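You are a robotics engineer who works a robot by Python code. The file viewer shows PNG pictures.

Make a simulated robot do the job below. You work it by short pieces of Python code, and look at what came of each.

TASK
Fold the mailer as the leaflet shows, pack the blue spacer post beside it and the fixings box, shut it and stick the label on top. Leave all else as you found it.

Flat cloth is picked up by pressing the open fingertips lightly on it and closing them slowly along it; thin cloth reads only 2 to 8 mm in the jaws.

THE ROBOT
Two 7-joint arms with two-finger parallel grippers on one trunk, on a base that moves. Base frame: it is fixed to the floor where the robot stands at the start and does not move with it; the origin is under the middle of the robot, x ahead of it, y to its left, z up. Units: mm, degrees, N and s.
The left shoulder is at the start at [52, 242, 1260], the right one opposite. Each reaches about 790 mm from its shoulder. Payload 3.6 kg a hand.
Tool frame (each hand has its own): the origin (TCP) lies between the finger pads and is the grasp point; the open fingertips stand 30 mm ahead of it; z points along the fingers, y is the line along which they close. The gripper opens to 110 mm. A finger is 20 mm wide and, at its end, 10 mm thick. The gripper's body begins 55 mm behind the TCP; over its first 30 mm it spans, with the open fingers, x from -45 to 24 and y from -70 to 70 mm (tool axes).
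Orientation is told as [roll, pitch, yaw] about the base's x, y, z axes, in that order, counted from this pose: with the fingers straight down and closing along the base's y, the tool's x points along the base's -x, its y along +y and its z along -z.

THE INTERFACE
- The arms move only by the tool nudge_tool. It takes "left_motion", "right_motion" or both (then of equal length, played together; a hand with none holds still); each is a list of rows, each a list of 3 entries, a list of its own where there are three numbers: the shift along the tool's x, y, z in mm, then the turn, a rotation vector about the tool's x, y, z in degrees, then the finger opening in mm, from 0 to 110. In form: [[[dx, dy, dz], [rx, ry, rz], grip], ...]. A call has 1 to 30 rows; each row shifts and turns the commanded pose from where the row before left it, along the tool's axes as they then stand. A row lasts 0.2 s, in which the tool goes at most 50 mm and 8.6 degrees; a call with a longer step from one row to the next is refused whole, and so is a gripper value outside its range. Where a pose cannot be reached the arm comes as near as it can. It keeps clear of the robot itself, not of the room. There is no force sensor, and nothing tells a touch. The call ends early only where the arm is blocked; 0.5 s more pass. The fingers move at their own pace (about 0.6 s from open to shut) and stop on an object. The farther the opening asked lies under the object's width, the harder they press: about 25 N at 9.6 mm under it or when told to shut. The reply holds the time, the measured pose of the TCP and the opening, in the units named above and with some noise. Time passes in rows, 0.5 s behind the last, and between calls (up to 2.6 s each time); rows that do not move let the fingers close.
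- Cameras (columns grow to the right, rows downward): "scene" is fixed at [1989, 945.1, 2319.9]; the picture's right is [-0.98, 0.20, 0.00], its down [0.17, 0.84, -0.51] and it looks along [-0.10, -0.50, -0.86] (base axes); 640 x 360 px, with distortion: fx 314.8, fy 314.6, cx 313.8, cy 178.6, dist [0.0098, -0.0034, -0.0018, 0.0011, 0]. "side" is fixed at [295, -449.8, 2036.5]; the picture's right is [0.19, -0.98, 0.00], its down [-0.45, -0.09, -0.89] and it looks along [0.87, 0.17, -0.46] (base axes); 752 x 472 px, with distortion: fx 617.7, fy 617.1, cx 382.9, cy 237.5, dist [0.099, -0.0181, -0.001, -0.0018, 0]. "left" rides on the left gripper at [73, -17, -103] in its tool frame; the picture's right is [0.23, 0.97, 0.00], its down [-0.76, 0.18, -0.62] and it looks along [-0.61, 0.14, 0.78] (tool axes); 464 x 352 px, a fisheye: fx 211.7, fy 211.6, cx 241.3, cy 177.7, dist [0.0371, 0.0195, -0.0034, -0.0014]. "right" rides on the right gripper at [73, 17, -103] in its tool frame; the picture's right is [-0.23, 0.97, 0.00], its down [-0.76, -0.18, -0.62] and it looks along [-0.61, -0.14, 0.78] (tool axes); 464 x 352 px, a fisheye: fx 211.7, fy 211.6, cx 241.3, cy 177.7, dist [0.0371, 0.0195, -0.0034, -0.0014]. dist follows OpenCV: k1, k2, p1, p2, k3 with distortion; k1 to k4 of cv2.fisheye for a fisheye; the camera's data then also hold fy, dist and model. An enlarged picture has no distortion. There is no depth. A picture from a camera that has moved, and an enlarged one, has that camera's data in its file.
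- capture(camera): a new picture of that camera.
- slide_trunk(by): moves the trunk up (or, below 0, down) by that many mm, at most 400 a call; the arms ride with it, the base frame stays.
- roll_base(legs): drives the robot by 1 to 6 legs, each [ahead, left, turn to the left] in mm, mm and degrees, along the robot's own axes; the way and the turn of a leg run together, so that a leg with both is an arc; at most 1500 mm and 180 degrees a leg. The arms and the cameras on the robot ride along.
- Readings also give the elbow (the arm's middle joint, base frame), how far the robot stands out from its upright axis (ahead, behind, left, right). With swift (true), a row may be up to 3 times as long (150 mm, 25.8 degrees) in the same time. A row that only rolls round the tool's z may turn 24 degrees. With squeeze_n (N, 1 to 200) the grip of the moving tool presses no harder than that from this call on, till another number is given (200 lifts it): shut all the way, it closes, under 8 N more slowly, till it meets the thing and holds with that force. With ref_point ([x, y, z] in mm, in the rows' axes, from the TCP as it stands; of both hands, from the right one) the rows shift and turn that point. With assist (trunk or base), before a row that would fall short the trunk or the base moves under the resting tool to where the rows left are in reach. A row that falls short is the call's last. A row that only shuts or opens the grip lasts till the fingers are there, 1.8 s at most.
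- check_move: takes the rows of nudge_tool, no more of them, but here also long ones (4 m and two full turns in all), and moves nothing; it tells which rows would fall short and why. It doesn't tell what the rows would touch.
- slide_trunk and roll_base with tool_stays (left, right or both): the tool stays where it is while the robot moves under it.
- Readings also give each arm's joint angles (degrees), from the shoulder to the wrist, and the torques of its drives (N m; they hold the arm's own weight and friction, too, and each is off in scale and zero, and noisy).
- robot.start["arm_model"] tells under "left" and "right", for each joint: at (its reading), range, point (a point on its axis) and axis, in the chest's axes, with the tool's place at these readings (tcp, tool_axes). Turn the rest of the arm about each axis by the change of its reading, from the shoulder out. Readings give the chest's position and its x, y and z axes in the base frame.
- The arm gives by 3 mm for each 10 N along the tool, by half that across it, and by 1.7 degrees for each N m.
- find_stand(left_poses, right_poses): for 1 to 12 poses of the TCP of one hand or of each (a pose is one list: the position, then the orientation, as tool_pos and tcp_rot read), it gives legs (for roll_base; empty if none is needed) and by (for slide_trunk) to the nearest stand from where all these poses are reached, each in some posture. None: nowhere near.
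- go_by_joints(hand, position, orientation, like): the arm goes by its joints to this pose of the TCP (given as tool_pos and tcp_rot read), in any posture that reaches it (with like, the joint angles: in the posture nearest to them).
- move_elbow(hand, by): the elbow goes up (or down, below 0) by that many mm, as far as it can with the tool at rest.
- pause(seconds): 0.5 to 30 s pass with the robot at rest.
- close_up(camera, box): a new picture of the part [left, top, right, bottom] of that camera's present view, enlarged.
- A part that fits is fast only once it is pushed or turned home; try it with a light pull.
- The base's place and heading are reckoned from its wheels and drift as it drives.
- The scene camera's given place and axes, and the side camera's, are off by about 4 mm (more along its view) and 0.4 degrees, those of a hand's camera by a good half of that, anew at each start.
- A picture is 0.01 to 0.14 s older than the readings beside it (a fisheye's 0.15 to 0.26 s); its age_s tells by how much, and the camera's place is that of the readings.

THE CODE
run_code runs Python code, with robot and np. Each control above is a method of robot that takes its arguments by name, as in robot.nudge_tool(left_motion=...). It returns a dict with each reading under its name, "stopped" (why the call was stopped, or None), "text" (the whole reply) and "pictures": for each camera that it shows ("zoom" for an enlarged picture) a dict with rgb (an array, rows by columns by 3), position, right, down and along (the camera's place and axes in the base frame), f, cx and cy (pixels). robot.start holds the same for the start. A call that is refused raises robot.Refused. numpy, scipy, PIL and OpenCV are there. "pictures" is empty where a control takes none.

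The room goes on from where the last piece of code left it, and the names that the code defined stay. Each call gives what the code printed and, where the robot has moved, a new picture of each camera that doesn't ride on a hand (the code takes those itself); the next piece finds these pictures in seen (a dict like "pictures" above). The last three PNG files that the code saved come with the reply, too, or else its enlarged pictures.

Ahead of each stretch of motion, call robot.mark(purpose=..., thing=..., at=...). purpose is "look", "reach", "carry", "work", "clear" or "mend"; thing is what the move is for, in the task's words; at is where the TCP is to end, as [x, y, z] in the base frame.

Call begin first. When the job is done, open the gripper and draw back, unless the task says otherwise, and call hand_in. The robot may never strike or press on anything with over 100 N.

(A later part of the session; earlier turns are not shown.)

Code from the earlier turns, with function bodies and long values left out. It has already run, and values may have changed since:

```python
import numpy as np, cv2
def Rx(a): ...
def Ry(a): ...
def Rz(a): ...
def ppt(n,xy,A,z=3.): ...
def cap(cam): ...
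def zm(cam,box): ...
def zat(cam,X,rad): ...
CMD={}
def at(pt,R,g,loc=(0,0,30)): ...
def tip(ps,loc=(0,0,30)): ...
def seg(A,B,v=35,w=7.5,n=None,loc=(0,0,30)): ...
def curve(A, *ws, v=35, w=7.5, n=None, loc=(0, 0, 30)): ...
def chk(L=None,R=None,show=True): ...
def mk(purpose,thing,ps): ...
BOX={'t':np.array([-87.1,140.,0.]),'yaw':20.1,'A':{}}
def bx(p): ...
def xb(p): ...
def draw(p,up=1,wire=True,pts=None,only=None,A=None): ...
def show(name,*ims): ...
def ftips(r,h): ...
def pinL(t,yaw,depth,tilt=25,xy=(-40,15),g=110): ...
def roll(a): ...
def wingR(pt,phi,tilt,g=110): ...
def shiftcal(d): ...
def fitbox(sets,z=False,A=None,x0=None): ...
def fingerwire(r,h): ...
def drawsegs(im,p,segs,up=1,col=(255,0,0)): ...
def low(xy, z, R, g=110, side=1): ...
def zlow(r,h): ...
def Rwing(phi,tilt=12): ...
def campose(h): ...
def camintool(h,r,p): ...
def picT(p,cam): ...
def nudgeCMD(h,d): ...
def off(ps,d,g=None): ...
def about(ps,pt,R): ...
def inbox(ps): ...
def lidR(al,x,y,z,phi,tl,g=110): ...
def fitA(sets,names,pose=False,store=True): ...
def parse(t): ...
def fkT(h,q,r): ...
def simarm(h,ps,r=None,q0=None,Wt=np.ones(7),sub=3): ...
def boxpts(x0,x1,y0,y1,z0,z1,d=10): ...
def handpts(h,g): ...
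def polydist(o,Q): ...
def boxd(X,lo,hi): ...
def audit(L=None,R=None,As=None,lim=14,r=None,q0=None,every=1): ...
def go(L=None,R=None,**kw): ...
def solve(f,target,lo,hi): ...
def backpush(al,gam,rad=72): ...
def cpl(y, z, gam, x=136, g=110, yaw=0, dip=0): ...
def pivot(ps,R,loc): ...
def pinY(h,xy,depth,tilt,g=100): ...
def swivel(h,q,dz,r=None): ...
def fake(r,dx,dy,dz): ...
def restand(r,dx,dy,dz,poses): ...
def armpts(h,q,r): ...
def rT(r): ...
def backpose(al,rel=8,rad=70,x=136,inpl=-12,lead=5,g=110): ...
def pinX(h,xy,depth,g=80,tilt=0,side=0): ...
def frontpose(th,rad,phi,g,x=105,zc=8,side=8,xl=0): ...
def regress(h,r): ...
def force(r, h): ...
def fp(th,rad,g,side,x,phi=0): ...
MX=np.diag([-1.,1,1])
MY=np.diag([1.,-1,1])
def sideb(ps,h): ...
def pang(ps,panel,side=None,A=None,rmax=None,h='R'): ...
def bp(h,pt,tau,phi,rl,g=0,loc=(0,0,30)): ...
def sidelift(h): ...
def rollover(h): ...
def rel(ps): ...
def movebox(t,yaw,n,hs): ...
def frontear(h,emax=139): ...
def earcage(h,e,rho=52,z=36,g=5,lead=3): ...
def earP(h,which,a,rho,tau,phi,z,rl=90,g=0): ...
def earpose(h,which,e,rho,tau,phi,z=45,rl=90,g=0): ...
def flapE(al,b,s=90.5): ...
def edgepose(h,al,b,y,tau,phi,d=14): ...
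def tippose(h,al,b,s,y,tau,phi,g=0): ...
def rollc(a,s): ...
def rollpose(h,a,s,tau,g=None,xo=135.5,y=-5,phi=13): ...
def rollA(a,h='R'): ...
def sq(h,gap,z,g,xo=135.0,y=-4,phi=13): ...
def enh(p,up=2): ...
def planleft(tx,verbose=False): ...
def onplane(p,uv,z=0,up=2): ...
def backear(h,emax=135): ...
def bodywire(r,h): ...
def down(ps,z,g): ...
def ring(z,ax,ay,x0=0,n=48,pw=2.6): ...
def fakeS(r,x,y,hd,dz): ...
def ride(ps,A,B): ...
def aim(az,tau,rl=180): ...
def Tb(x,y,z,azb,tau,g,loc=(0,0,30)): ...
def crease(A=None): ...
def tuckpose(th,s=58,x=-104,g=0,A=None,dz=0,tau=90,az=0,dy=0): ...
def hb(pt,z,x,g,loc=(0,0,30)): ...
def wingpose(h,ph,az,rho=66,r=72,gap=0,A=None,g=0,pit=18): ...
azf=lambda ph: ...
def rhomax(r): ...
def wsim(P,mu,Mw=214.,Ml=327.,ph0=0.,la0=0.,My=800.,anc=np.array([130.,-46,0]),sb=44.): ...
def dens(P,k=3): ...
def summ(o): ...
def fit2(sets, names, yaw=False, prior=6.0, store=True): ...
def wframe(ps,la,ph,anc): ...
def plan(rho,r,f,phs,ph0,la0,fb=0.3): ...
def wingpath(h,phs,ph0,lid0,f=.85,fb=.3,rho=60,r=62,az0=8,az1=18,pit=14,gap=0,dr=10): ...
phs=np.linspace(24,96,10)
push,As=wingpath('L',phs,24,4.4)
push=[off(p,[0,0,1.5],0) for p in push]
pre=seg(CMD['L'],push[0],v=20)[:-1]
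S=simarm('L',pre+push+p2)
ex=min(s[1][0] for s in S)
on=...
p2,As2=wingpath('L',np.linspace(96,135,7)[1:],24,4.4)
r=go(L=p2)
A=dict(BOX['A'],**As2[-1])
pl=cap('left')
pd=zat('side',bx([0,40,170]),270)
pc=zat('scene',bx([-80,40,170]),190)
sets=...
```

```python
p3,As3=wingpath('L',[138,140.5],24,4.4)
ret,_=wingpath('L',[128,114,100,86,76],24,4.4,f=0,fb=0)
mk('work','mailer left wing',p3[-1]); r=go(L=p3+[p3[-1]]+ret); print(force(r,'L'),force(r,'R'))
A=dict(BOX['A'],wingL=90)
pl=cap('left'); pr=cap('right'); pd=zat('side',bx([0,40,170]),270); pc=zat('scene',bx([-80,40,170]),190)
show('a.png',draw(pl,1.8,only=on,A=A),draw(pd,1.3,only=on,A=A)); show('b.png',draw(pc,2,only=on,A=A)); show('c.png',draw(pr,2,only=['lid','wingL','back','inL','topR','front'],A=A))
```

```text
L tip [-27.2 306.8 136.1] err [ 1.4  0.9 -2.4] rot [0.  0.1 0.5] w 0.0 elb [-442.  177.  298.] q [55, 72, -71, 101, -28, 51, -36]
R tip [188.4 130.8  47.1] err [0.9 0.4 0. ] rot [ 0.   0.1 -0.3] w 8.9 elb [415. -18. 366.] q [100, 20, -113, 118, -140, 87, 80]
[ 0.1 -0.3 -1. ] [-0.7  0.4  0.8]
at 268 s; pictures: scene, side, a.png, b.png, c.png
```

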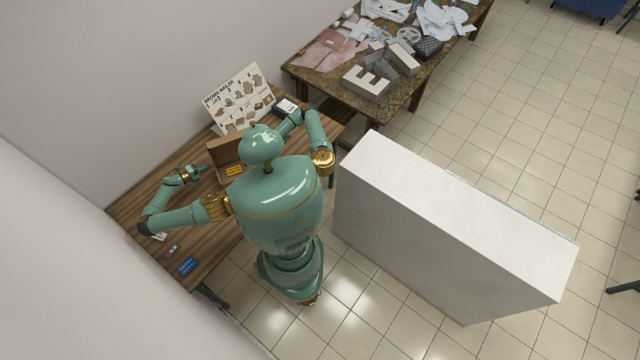

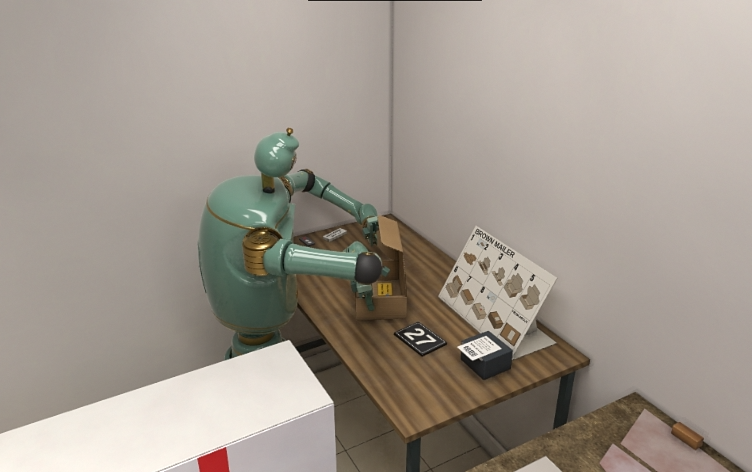

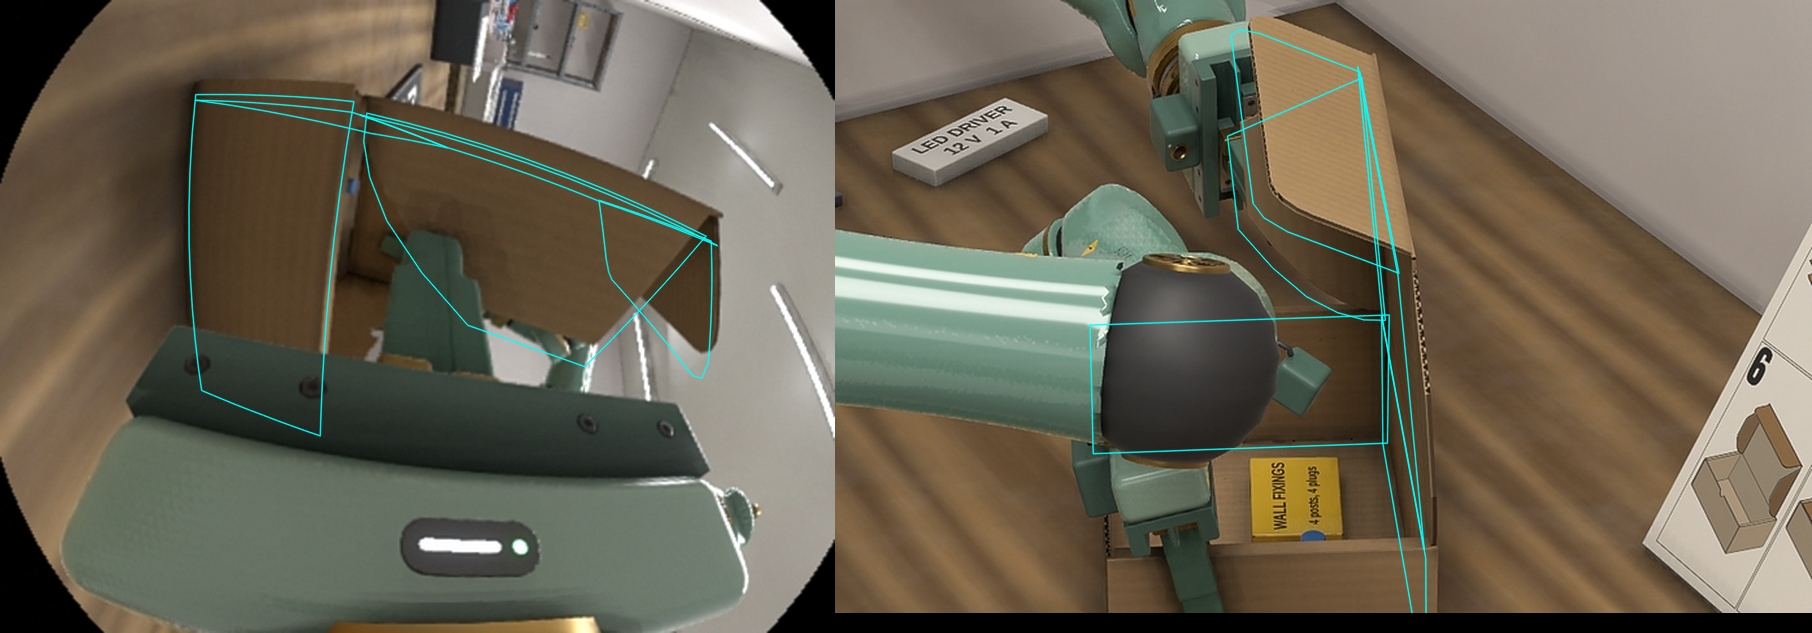

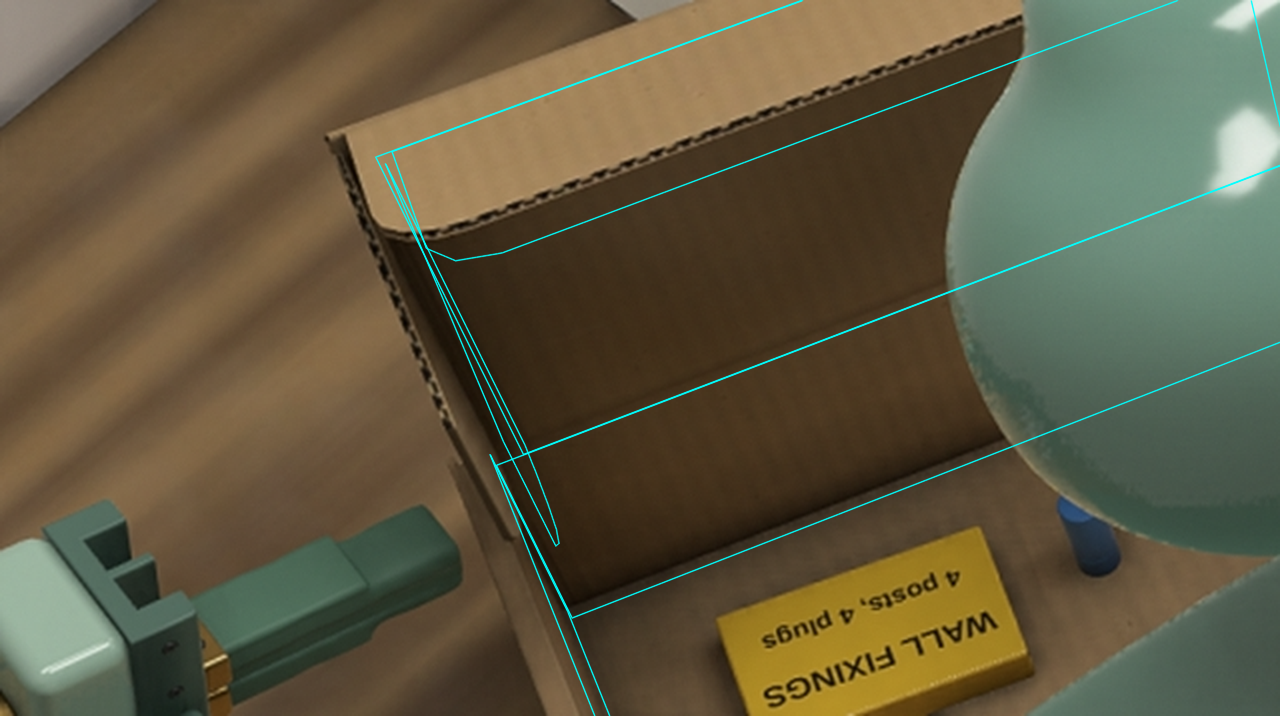

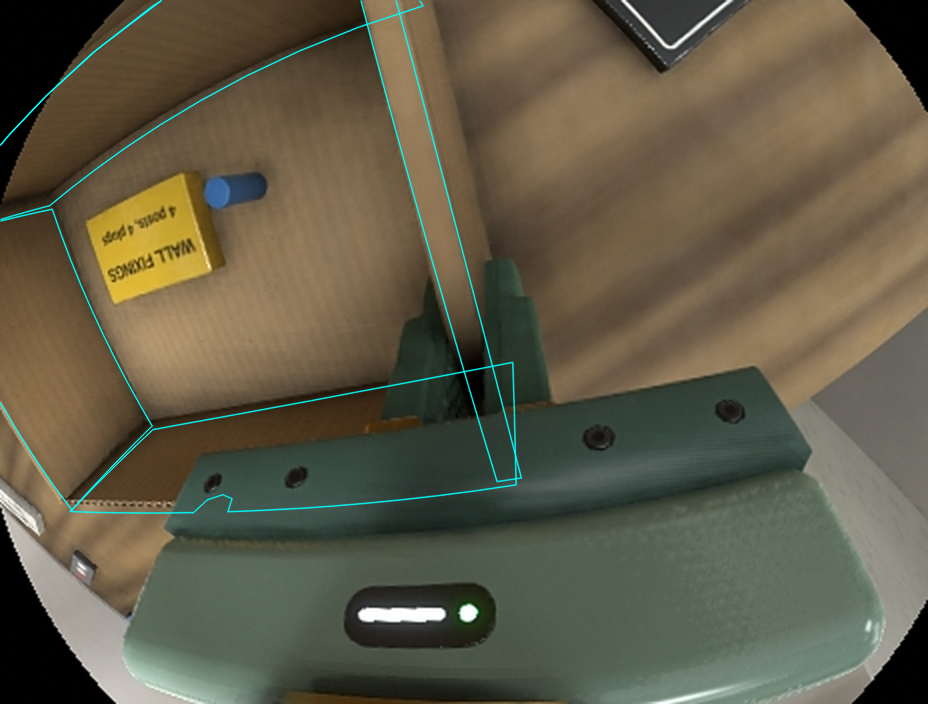

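```python
BOX['A']['wingL']=90
sets=[(pc,2,[('lid',(-122.5,344.7),(329,136)),('wingL',(-202.2,311),(449,425)),('wingL',(-202.2,250),(511,538)),('wingL',(-122.5,338),(337,152)),('tuck',(-118,408),(375,212),0),('sideL',(-221.5,88.3),(450,463),0)]),
(pl,1.8,[('sideL',(-221.5,88.3),(352,84),0),('sideL',(-133,88.3),(197,83),0),('lid',(-122.5,344.7),(722,214),0),('wingL',(-202.2,311),(595,343),0)]),
(pd,1.3,[('lid',(122.5,344.7),(1413-835,255),0),('lid',(-122.5,344.7),(1375-835,55),0),('sideR',(221.5,88.3),(1437-835,548),0),('sideR',(221.5,-88.3),(1108-835,560),0)])]
x=fit2(sets,['lid','wingL'],yaw=True,store=False)
z=zat('scene',bx([-122,50,190]),110); show('a.png',draw(z,2,wire=False))
```

```text
{'lid': 2.4, 'wingL': 89.8} shifts [[-8.7, 1.2, 3.7], [4.4, 6.7, -1.6], [-7.3, 1.7, 4.0]] dyaw 0.07
res [ 0.5  0.3  1.2  0.5 -0.4 -0.1  0.1 -0.4 -0.2  1.  -1.  -1.2 -1.5  0.2  0.6  0.8  1.  -0.3 -0.7 -0.3 -1.5 -0.3  1.6  0.7  1.1 -0.3  2.   2.2 -0.4
 -1.4 -0.2 -0.5 -1.4 -0.2 -1.2  0.3  0.7]
at 268 s; pictures: a.png
```

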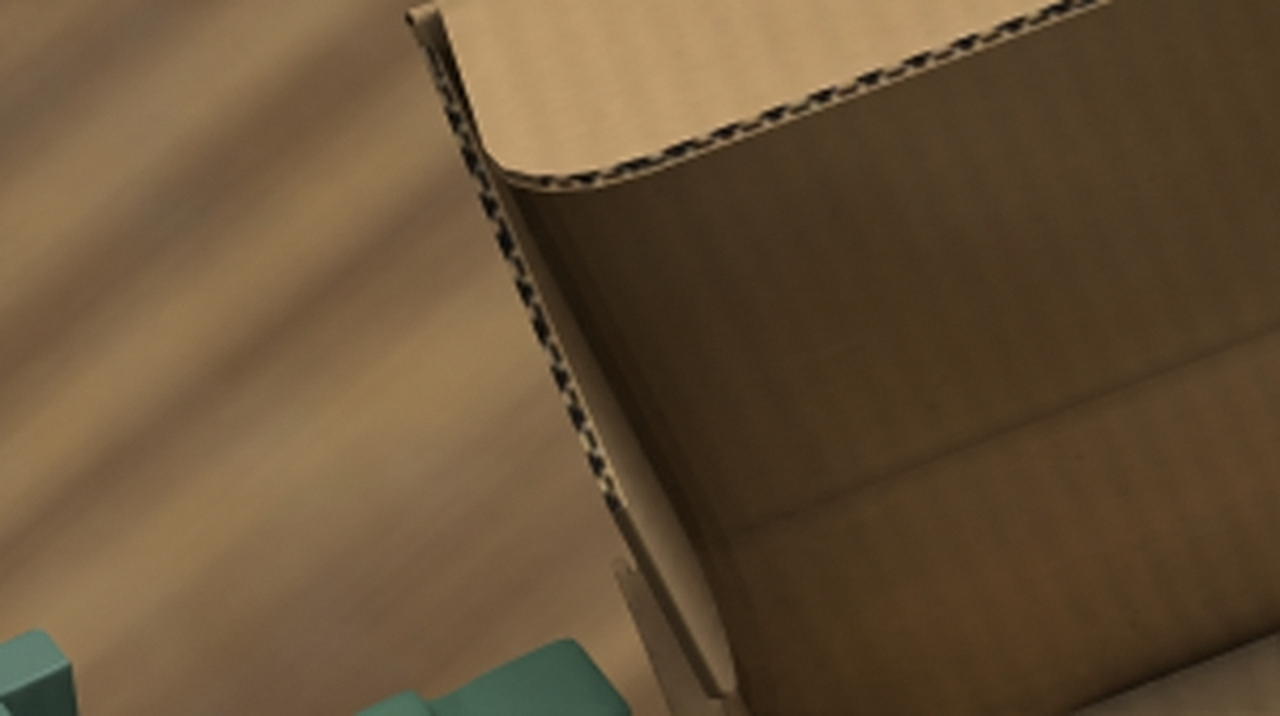

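```python
BOX['t']=bx([2.5,3.2,0]); BOX['yaw']=-26.6; BOX['A'].update(lid=2.4,wingL=90)
Ra=Ry(45)@aim(0,90,0)
def anc(d,g,x=-60,y=-87.5,z=65): return inbox(at(np.array([x,y,z])-d*Ra[:,2],Ra,g))
m1=inbox(at([-146,0,142],Rz(6)@Ry(28)@Rx(68)@aim(0,90,0),12))
m2=inbox(at([-124,-55,138],Rz(0)@Ry(44)@Rx(28)@aim(0,90,0),30))
preA=anc(52,40)
path=curve(CMD['L'],m1,m2,preA,v=34,w=8.2)
q=audit(L=path+seg(preA,anc(0,40),v=20),lim=22)
S=simarm('L',path+seg(preA,anc(0,40),v=20))
for s_,p in zip(S,path+seg(preA,anc(0,40),v=20)): print(xb(tip(p)).round(),s_[0].round(),s_[1].round())
c=chk(L=path+seg(preA,anc(0,40),v=20))
```

```text
15 rows; near: L fing-front 18@13, L fing-wingL 12@4, L fing-sideL 21@14, L fing-topL 15@14, L fing-inL 15@14, L body-front 19@14, L body-earFL 21@14, L body-wingL 16@13, L body-sideL 18@14, L body-topL 17@14, L body-inL 21@14, L arm-wall 20@6, R fing-earFR 0@0, R fing-sideR 0@0, R fing-topR 0@0, R fing-inR 0@0, R arm-tuck 1@0
  L q end [76, 67, -97, 126, -93, 42, 122] margin [87, 70, 50, 16, 71, 106, 50] min|j6| 41 maxdq 13 err 0.0 0.0 elb [-414.  209.  317.]
[-147.   20.  140.] [ 60.  74. -75. 103. -34.  52. -23.] [-445.  179.  312.]
[-148.   13.  141.] [ 65.  75. -78. 104. -41.  53. -10.] [-447.  181.  321.]
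[-147.    5.  142.] [ 69.  75. -80. 106. -47.  55.   3.] [-446.  183.  328.]
[-145.   -3.  142.] [ 73.  75. -82. 108. -53.  56.  15.] [-446.  185.  333.]
[-142.  -13.  142.] [ 75.  76. -84. 111. -58.  55.  28.] [-449.  182.  339.]
[-137.  -25.  141.] [ 78.  77. -86. 115. -64.  55.  42.] [-451.  181.  344.]
[-132.  -37.  140.] [ 80.  77. -87. 118. -69.  56.  55.] [-452.  181.  348.]
[-127.  -49.  139.] [ 82.  77. -88. 121. -74.  57.  68.] [-450.  183.  350.]
[-121.  -60.  136.] [ 83.  77. -89. 123. -78.  58.  79.] [-449.  184.  351.]
[-114.  -70.  129.] [ 82.  77. -90. 126. -79.  55.  90.] [-450.  183.  349.]
[-106.  -79.  116.] [ 81.  76. -92. 127. -82.  52. 101.] [-448.  184.  345.]
[-97. -88. 102.] [ 80.  75. -94. 128. -85.  49. 112.] [-445.  187.  340.]
[-85. -87.  90.] [ 78.  73. -95. 128. -88.  46. 115.] [-435.  195.  333.]
[-72. -88.  77.] [ 77.  70. -96. 127. -90.  44. 119.] [-425.  202.  325.]
[-60. -88.  65.] [ 76.  67. -97. 126. -93.  42. 122.] [-414.  209.  317.]
check(15 rows): every row is in reach
at 268 s; pictures: scene, side
```

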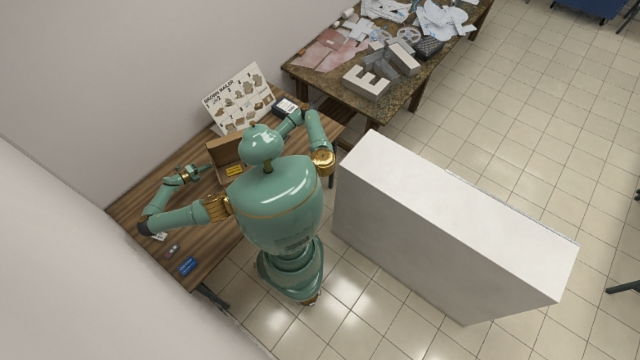

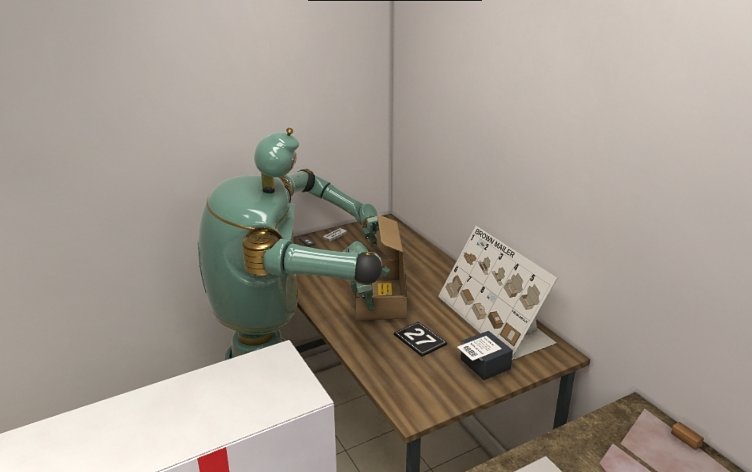

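```python
m1=inbox(at([-143,0,142],Rz(4)@Ry(31)@Rx(68)@aim(0,90,0),12))
m2=inbox(at([-116,-55,138],Rz(0)@Ry(49)@Rx(28)@aim(0,90,0),30))
preA=anc(46,40)
path=curve(CMD['L'],m1,m2,preA,v=34,w=8.2)+seg(preA,anc(0,40),v=18)
q=audit(L=path,lim=12)
ex=min(s[1][0] for s in simarm('L',path)); print(ex,[xb(tip(p)).round().tolist() for p in path[-7:]])
if ex>-452:
    mk('reach','mailer front wall',path[-1]); r=go(L=path); print(force(r,'L'))
    pl=cap('left'); pr=cap('right')
    show('a.png',draw(pl,2,only=['front','wingL','sideL','inR','lid','wingR']),draw(pr,2,only=['back','inL','topR','front'],pts=np.array(ftips(r,'L'))))
```

```text
16 rows; near: L fing-wingL 7@4, L arm-wall 27@1, R fing-earFR 0@0, R fing-sideR 0@0, R fing-topR 0@0, R fing-inR 0@0, R arm-tuck 1@0
  L q end [76, 67, -97, 126, -93, 42, 122] margin [84, 71, 50, 16, 71, 104, 50] min|j6| 41 maxdq 13 err 0.0 0.0 elb [-414.  209.  317.]
-444.99513894757627 [[-112.0, -61.0, 135.0], [-106.0, -70.0, 126.0], [-100.0, -79.0, 113.0], [-93.0, -88.0, 98.0], [-82.0, -88.0, 87.0], [-71.0, -88.0, 76.0], [-60.0, -88.0, 65.0]]
L tip [ -2.4 165.3  63.7] err [ 0.7 -1.1 -1.2] rot [0.1 0.2 0.2] w 40.1 elb [-408.  214.  324.] q [80, 67, -101, 126, -92, 40, 123]
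R tip [188.4 130.7  47.2] err [0.9 0.3 0.1] rot [ 0.   0.1 -0.2] w 8.9 elb [415. -18. 366.] q [100, 20, -113, 118, -140, 87, 80]
[-1.5 -0.8 -1.4]
at 272 s; pictures: scene, side, a.png
```

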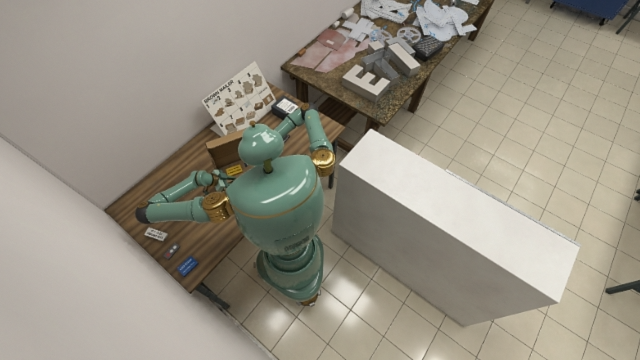

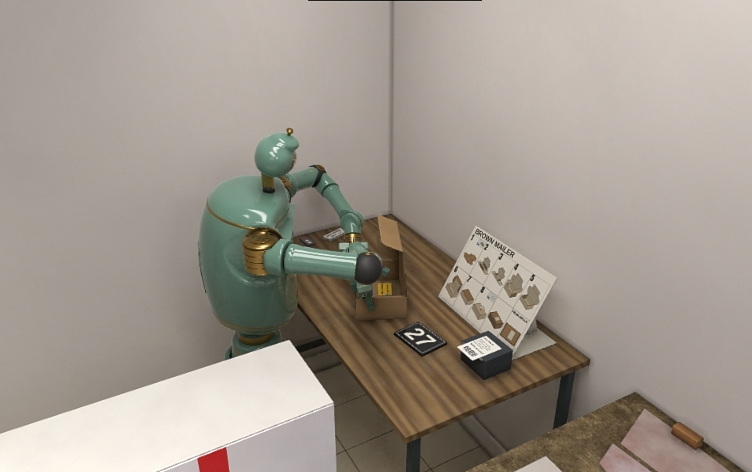

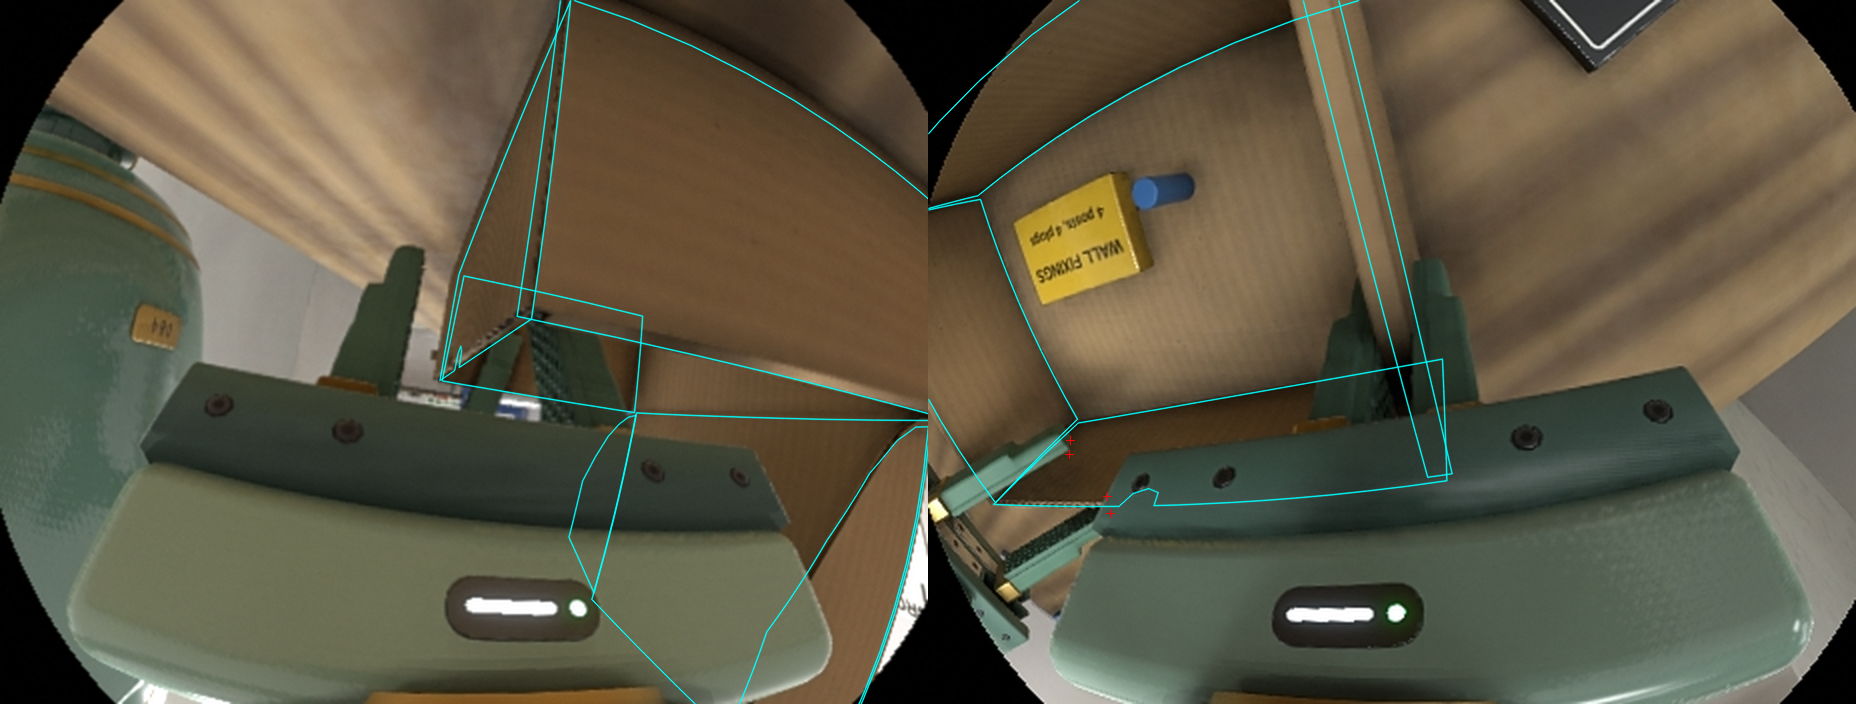

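```python
for rho,r_,f in [(60,60,.6),(60,60,.8)]:
    P,L=plan(rho,r_,f,np.linspace(0,139,36),0,7.6)
    for mu,Mw,dy,My in [(0.4,214,0,1200),(0.6,214,4,1200),(0.6,280,4,1000),(0.9,280,5,1000),(1,214,-4,1200)]:
        print(rho,r_,f,'|',mu,Mw,dy,My,summ(wsim(P+[0,dy,0],mu,Mw=Mw,ph0=0,la0=7.6,My=My,sb=38,anc=np.array([75.,-87,0]))))
def mir(pt,R,g): 
    ps=at(pt,R,g); return inbox((MX@ps[0],MX@ps[1]@MY,ps[2]))
R0_=CMD['R']; Ro=(R0_[0],R0_[1],30.)
up=off(Ro,[0,0,58],30)
m1=mir([-185,-28,140],Rz(10)@Ry(52)@Rx(90)@aim(0,90,0),18)
m2=mir([-226,55,146],Rz(8)@Ry(24)@Rx(90)@aim(0,90,0),4)
m3=mir([-218,104,144],Rx(5)@Rz(5)@Ry(14)@Rx(90)@aim(0,90,0),0)
w0=wingpath('R',[0],0,2.4,gap=10,az0=4)[0][0]
way=curve(Ro,off(Ro,[0,0,30],30),up,m1,m2,m3,w0,v=36,w=8)
phs=np.linspace(0,96,13); push,As=wingpath('R',phs,0,2.4,f=.75,az0=4)
p2,As2=wingpath('R',np.linspace(96,139,7)[1:],0,2.4,az0=4)
q=audit(R=way,lim=20); q2=audit(R=push+p2,As=As+As2,q0=q,lim=16)
print([xb(tip(p)).round().tolist() for p in way]); c=chk(R=way+push+p2)
```

```text
60 60 0.6 | 0.4 214 0 1200 la 21/1 psi 0.3/-0.9 ph 134 rho 58-61 r 59-62 clr 0.5 edge 9
60 60 0.6 | 0.6 214 4 1200 la 20/0 psi 0.1/-0.9 ph 136 rho 57-60 r 59-60 clr 0.7 edge 11
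60 60 0.6 | 0.6 280 4 1000 la 22/1 psi 0.3/-1.4 ph 135 rho 56-60 r 59-60 clr 0.5 edge 11
60 60 0.6 | 0.9 280 5 1000 la 21/-1 psi 0.1/-1.4 ph 134 rho 57-60 r 58-60 clr 0.7 edge 11
60 60 0.6 | 1 214 -4 1200 la 20/4 psi 0.6/-0.8 ph 134 rho 60-62 r 60-62 clr 0.5 edge 10
60 60 0.8 | 0.4 214 0 1200 la 24/1 psi 0.2/-0.9 ph 134 rho 59-61 r 59-61 clr 0.0 edge 9
60 60 0.8 | 0.6 214 4 1200 la 23/-1 psi 0.1/-0.9 ph 136 rho 58-60 r 59-60 clr 0.2 edge 11
60 60 0.8 | 0.6 280 4 1000 la 24/-0 psi 0.2/-1.4 ph 134 rho 57-60 r 59-60 clr 0.2 edge 11
60 60 0.8 | 0.9 280 5 1000 la 24/-1 psi 0.1/-1.4 ph 134 rho 58-60 r 58-60 clr 0.2 edge 11
60 60 0.8 | 1 214 -4 1200 la 24/3 psi 0.6/-0.8 ph 134 rho 60-62 r 60-62 clr -0.0 edge 10
13 rows; near: L fing-front 18@0, L fing-topL 15@0, L fing-inL 15@0, L body-front 19@0, L body-wingL 17@0, L body-sideL 18@0, L body-topL 17@0, R fing-earFR 11@0, R fing-wingR 9@12, R fing-sideR 7@0, R fing-topR 8@0, R fing-inR 12@0, R cam-tuck 18@1, R arm-tuck 17@0
  R q end [65, 48, -71, 82, -47, 60, -23] margin [64, 44, 37, 14, 28, 74, 94] min|j6| 45 maxdq 19 err 0.0 0.0 elb [ 485. -168.  257.]
19 rows; near: L fing-topL 15@0, L fing-inL 15@0, L body-wingL 0@4, R fing-wingR 0@0, R arm-cab 13@8
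  R q end [67, 49, -85, 111, -47, 8, 9] margin [103, 72, 62, 32, 117, 106, 150] min|j6| 7 maxdq 3 err 0.0 0.0 elb [ 487. -172.  257.]
[[127.0, -34.0, 83.0], [127.0, -34.0, 109.0], [133.0, -35.0, 120.0], [144.0, -35.0, 128.0], [158.0, -35.0, 134.0], [173.0, -32.0, 137.0], [187.0, -27.0, 140.0], [201.0, -11.0, 143.0], [215.0, 14.0, 145.0], [224.0, 43.0, 146.0], [225.0, 72.0, 145.0], [218.0, 104.0, 144.0], [184.0, 104.0, 145.0]]
check(32 rows): every row is in reach
at 272 s; pictures: scene, side
```

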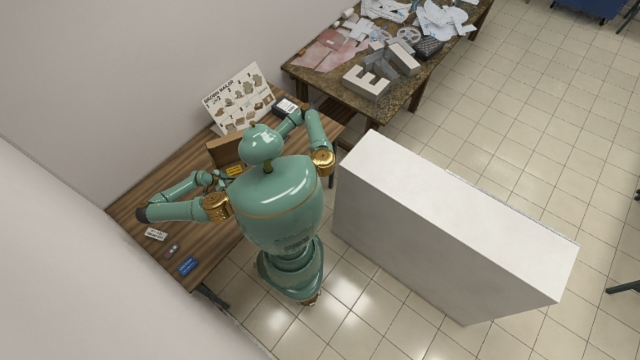

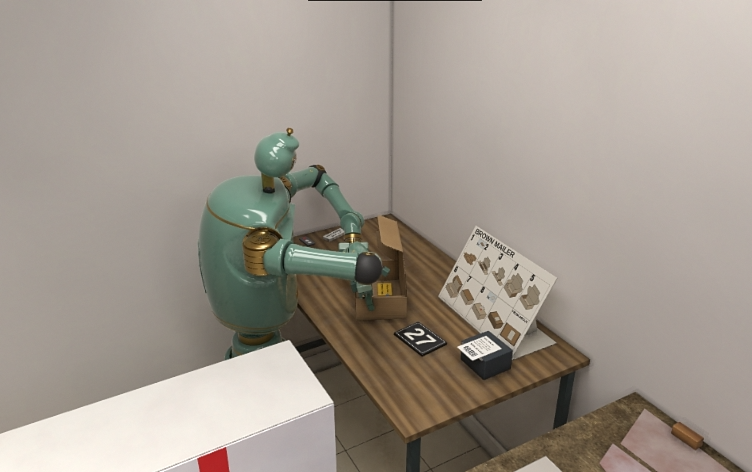

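```python
PIT=32
m1=mir([-182,-28,140],Rz(6)@Ry(60)@Rx(90)@aim(0,90,0),18)
m2=mir([-226,55,150],Rz(4)@Ry(40)@Rx(90)@aim(0,90,0),4)
m3=mir([-218,106,148],Rx(5)@Rz(2)@Ry(PIT)@Rx(90)@aim(0,90,0),0)
wk=dict(az0=2,az1=12,pit=PIT)
w0=wingpath('R',[0],0,2.4,gap=12,**wk)[0][0]
way=curve(Ro,off(Ro,[0,0,30],30),up,m1,m2,m3,w0,v=34,w=8)
push,As=wingpath('R',phs,0,2.4,f=.65,**wk)
p2,As2=wingpath('R',np.linspace(96,139,7)[1:],0,2.4,**wk)
q=audit(R=way,lim=20); q2=audit(R=push+p2,As=As+As2,q0=q,lim=16)
print([s[1].round().tolist() for s in simarm('R',way+push+p2)][::3])
print([round(float(pang(p,'wingR',h='R',A=dict(BOX['A'],**a))),1) for p,a in zip(push+p2,As+As2)])
c=chk(R=way+push+p2)
```

```text
12 rows; near: L fing-front 18@0, L fing-topL 15@0, L fing-inL 15@0, L body-front 19@0, L body-wingL 17@0, L body-sideL 18@0, L body-topL 17@0, R fing-earFR 11@0, R fing-wingR 11@11, R fing-sideR 7@0, R fing-topR 8@0, R fing-inR 12@0, R cam-tuck 13@1, R arm-tuck 14@0
  R q end [78, 49, -80, 89, -66, 58, -1] margin [64, 44, 36, 17, 27, 74, 94] min|j6| 57 maxdq 15 err 0.0 0.0 elb [ 497. -154.  301.]
19 rows; near: L fing-topL 15@0, L fing-inL 15@0, L body-wingL 0@4, R fing-wingR 0@0
  R q end [82, 47, -91, 113, -97, 27, 58] margin [88, 70, 56, 29, 67, 108, 114] min|j6| 27 maxdq 5 err 0.0 0.0 elb [ 494. -140.  308.]
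[[418.0, -16.0, 387.0], [478.0, -88.0, 383.0], [516.0, -195.0, 353.0], [510.0, -191.0, 320.0], [500.0, -164.0, 302.0], [506.0, -188.0, 301.0], [507.0, -198.0, 300.0], [507.0, -192.0, 303.0], [505.0, -176.0, 307.0], [500.0, -158.0, 309.0], [494.0, -140.0, 308.0]]
[0.8, 8.2, 16.4, 24.6, 32.7, 40.8, 48.9, 57.0, 65.0, 72.9, 80.9, 88.7, 96.5, 103.9, 111.3, 118.5, 125.8, 133.0, 140.1]
check(31 rows): every row is in reach
at 272 s; pictures: scene, side
```

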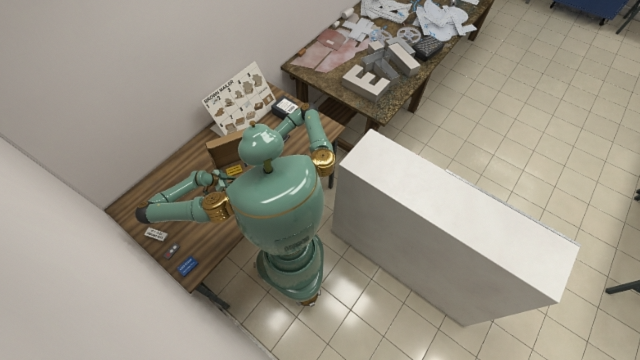

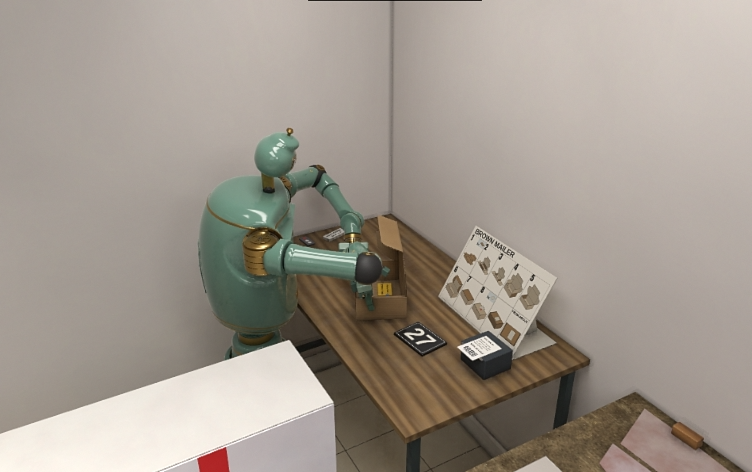

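```python
dv=Rz(BOX['yaw'])@np.array([0,-1.,0])
up=off(Ro,[0,0,56]+10*dv,30)
way=curve(Ro,off(Ro,[0,0,30]+6*dv,30),up,m1,m2,m3,w0,v=34,w=8)
La=anc(0,0,y=-86.3)
mk('reach','mailer front wall',La); r=go(L=[anc(0,40,y=-86.3),La])
if r['left_width']<5:
    mk('clear','mailer right wall',up); r=go(R=[Ro],quiet=True)
    mk('reach','mailer right wing',w0); r=go(R=way)
    pr=cap('right'); prz=zm('right',[90,45,360,250]); pd=zat('side',bx([0,40,170]),270)
    show('a.png',draw(prz,2.4,only=['lid','wingR','back','sideR'])); show('b.png',draw(pd,2,only=['lid','wingR','back','sideR','tuck'],pts=np.array(ftips(r,'R'))))
```

```text
L tip [ -1.3 167.6  63. ] err [ 1.3  0.2 -1.9] rot [ 0.   0.1 -0. ] w 2.7 elb [-409.  212.  326.] q [80, 66, -101, 126, -92, 40, 123]
R tip [188.4 130.7  47.2] err [0.9 0.3 0.1] rot [0.2 0.1 0. ] w 8.9 elb [415. -18. 366.] q [100, 20, -113, 118, -140, 87, 79]
L tip [ -1.1 168.   63.1] err [ 1.4  0.4 -1.8] rot [0.3 0.2 0.2] w 2.8 elb [-411.  214.  322.] q [80, 66, -101, 126, -92, 40, 123]
R tip [301.9 228.1 142.3] err [-1.3 -0.5 -3.6] rot [-0.1  0.3  0.2] w 0.1 elb [ 493. -154.  297.] q [77, 48, -79, 88, -66, 58, -1]
at 276 s; pictures: scene, side, a.png, b.png
```

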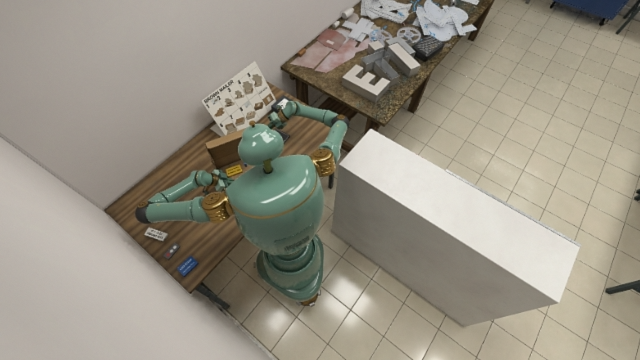

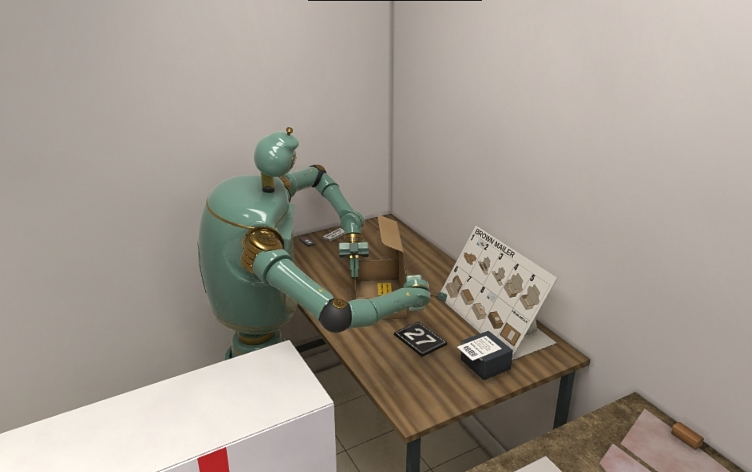

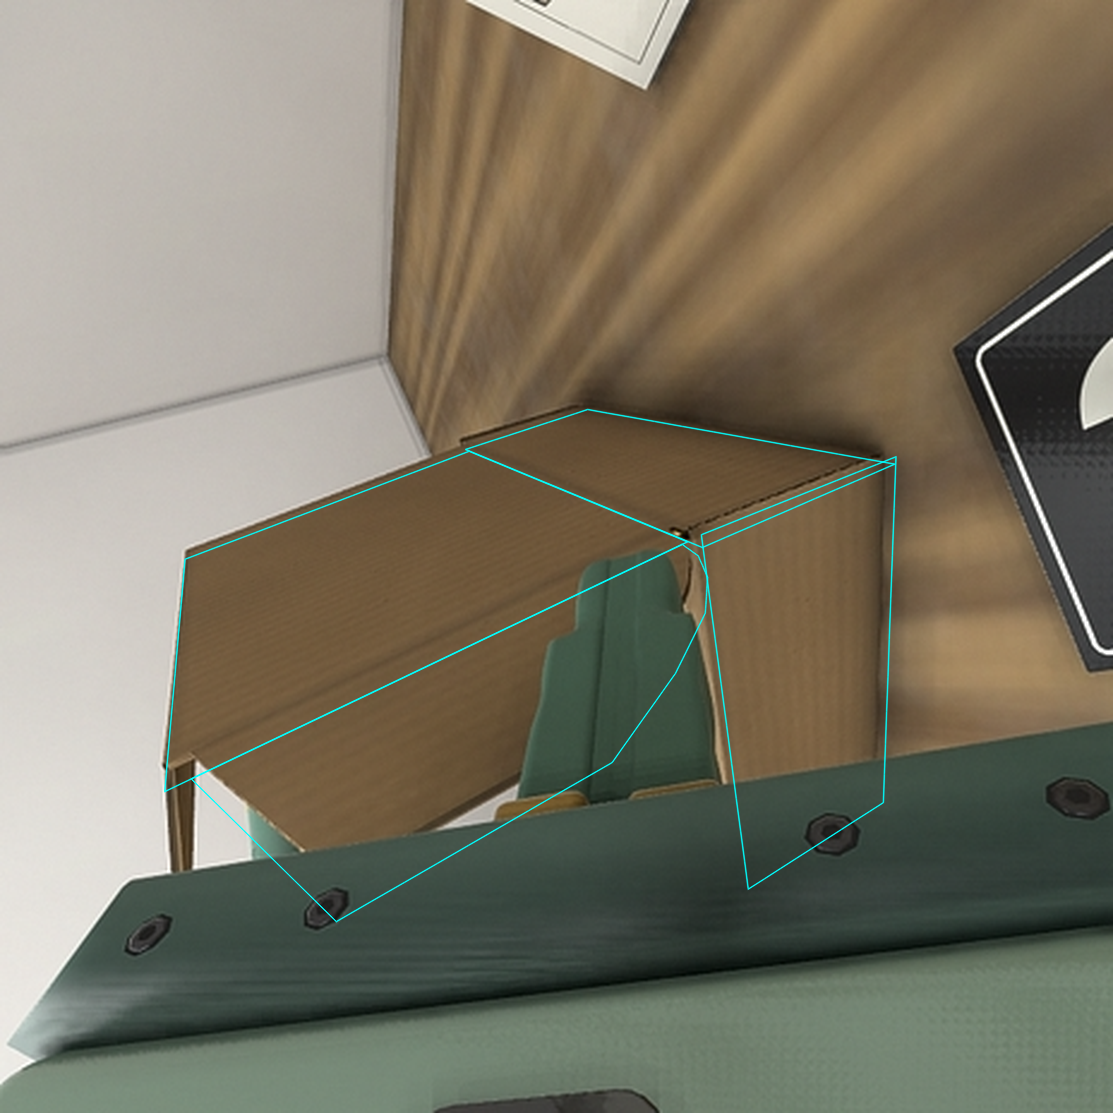

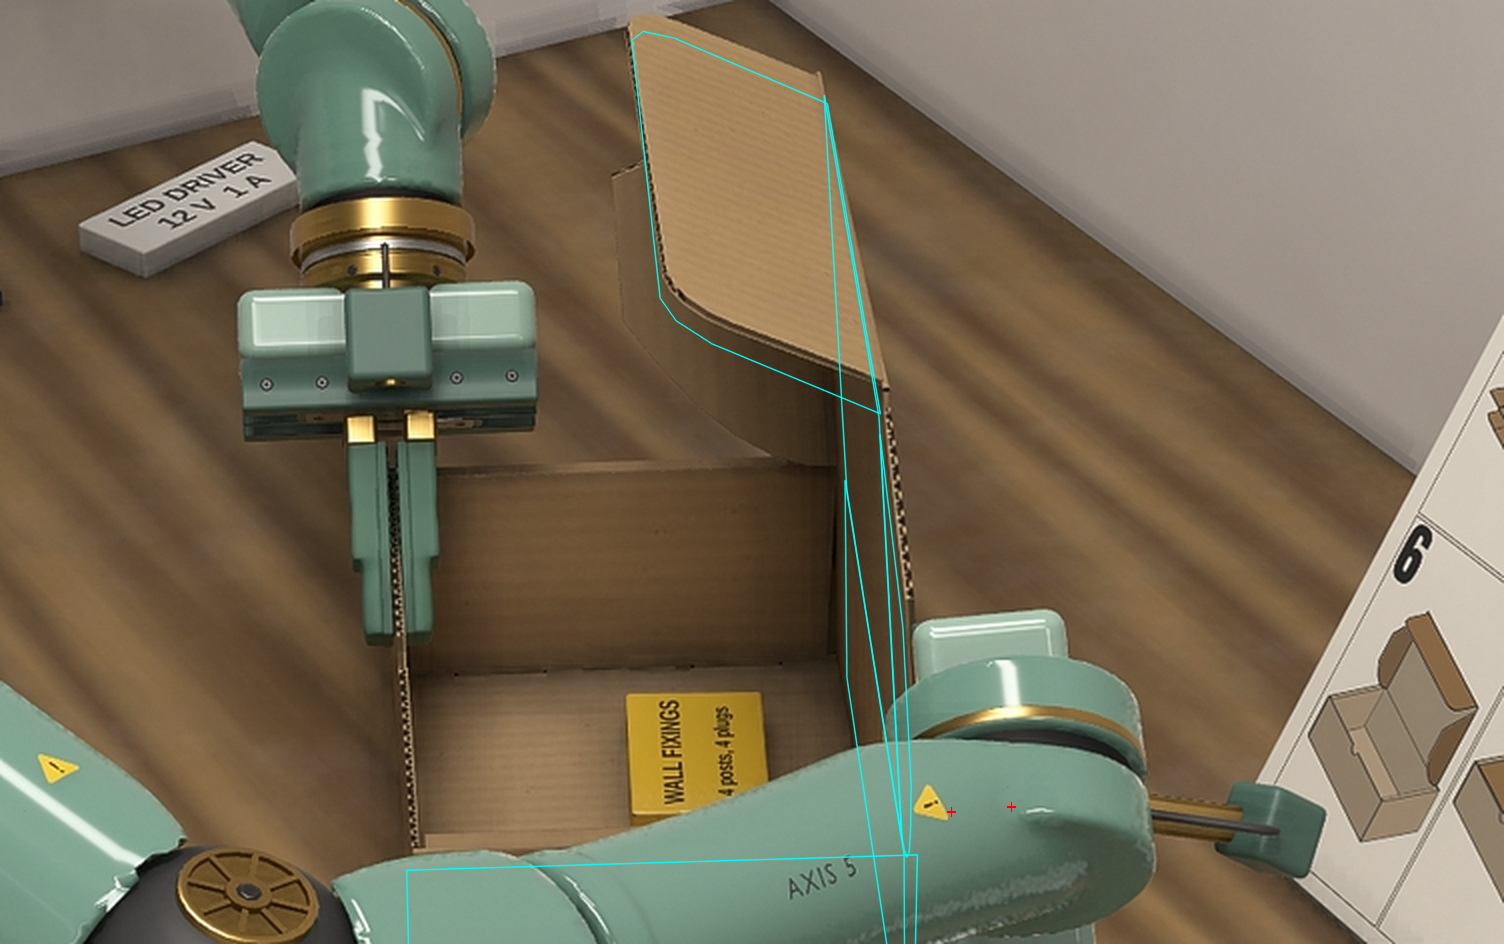

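```python
sets=[(prz,2.4,[('back',(131,87),(878,455),0),('back',(131,175.8),(690,530),0),('back',(-131,87),(578,406),0),('back',(-131,175.8),(461,440),0),('lid',(-122.5,344.7),(186,550),0),('lid',(122.5,344.7),(164,766),0)])]
x=fit2(sets,['lid'],yaw=False,store=False); x=fit2(sets,['lid','back'],yaw=True,store=False)
```

```text
{'lid': 2.6} shifts [[-9.5, -0.4, -1.1]] dyaw 0
res [-0.5 -1.1 -1.1  0.9  2.7 -1.8 -0.5  1.9 -0.9  0.3  0.4 -0.  -1.6 -0.1 -0.2]
{'lid': 4.3, 'back': 89.8} shifts [[-9.3, -1.3, -1.1]] dyaw 0.0
res [-0.3  0.  -1.2 -0.3  3.  -0.7 -0.9  0.6 -0.9  0.3  0.4  0.  -1.5 -0.2 -0.2]
at 276 s; pictures: none, as the robot has not moved
```

```python
def sh(ps,d,g=None): return (ps[0]+Rz(BOX['yaw'])@np.array(d,float),ps[1],ps[2] if g is None else float(g))
DR=[-6.5,-1,1.5]
push,As=wingpath('R',np.linspace(0,96,13),0,2.6,f=.7,**wk); push=[sh(p,DR) for p in push]
mk('work','mailer right wing',push[-1]); r=go(R=push); print(force(r,'L'),force(r,'R'))
A=dict(BOX['A'],**As[-1])
pr=cap('right'); pl=cap('left'); pd=zat('side',bx([0,40,170]),270)
on=['lid','tuck','wingR','back','sideR']
show('a.png',draw(pr,1.8,only=on,A=A),draw(pd,1.3,only=on,A=A)); show('b.png',draw(pl,1.8,only=on,A=A))
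```

```text
L tip [ -1.6 167.9  63.2] err [ 0.9  0.5 -1.9] rot [-0.1 -0.2  0.1] w 2.8 elb [-410.  212.  322.] q [79, 66, -101, 126, -92, 40, 122]
R tip [206.2 187.2 142.4] err [ 1.7  0.5 -0.8] rot [0.1 0.1 0.1] w 0.1 elb [ 504. -175.  307.] q [80, 53, -89, 115, -85, 30, 41]
[2.1 0.3 0.3] [-0.8  0.6  0.4]
at 279 s; pictures: scene, side, a.png, b.png
```

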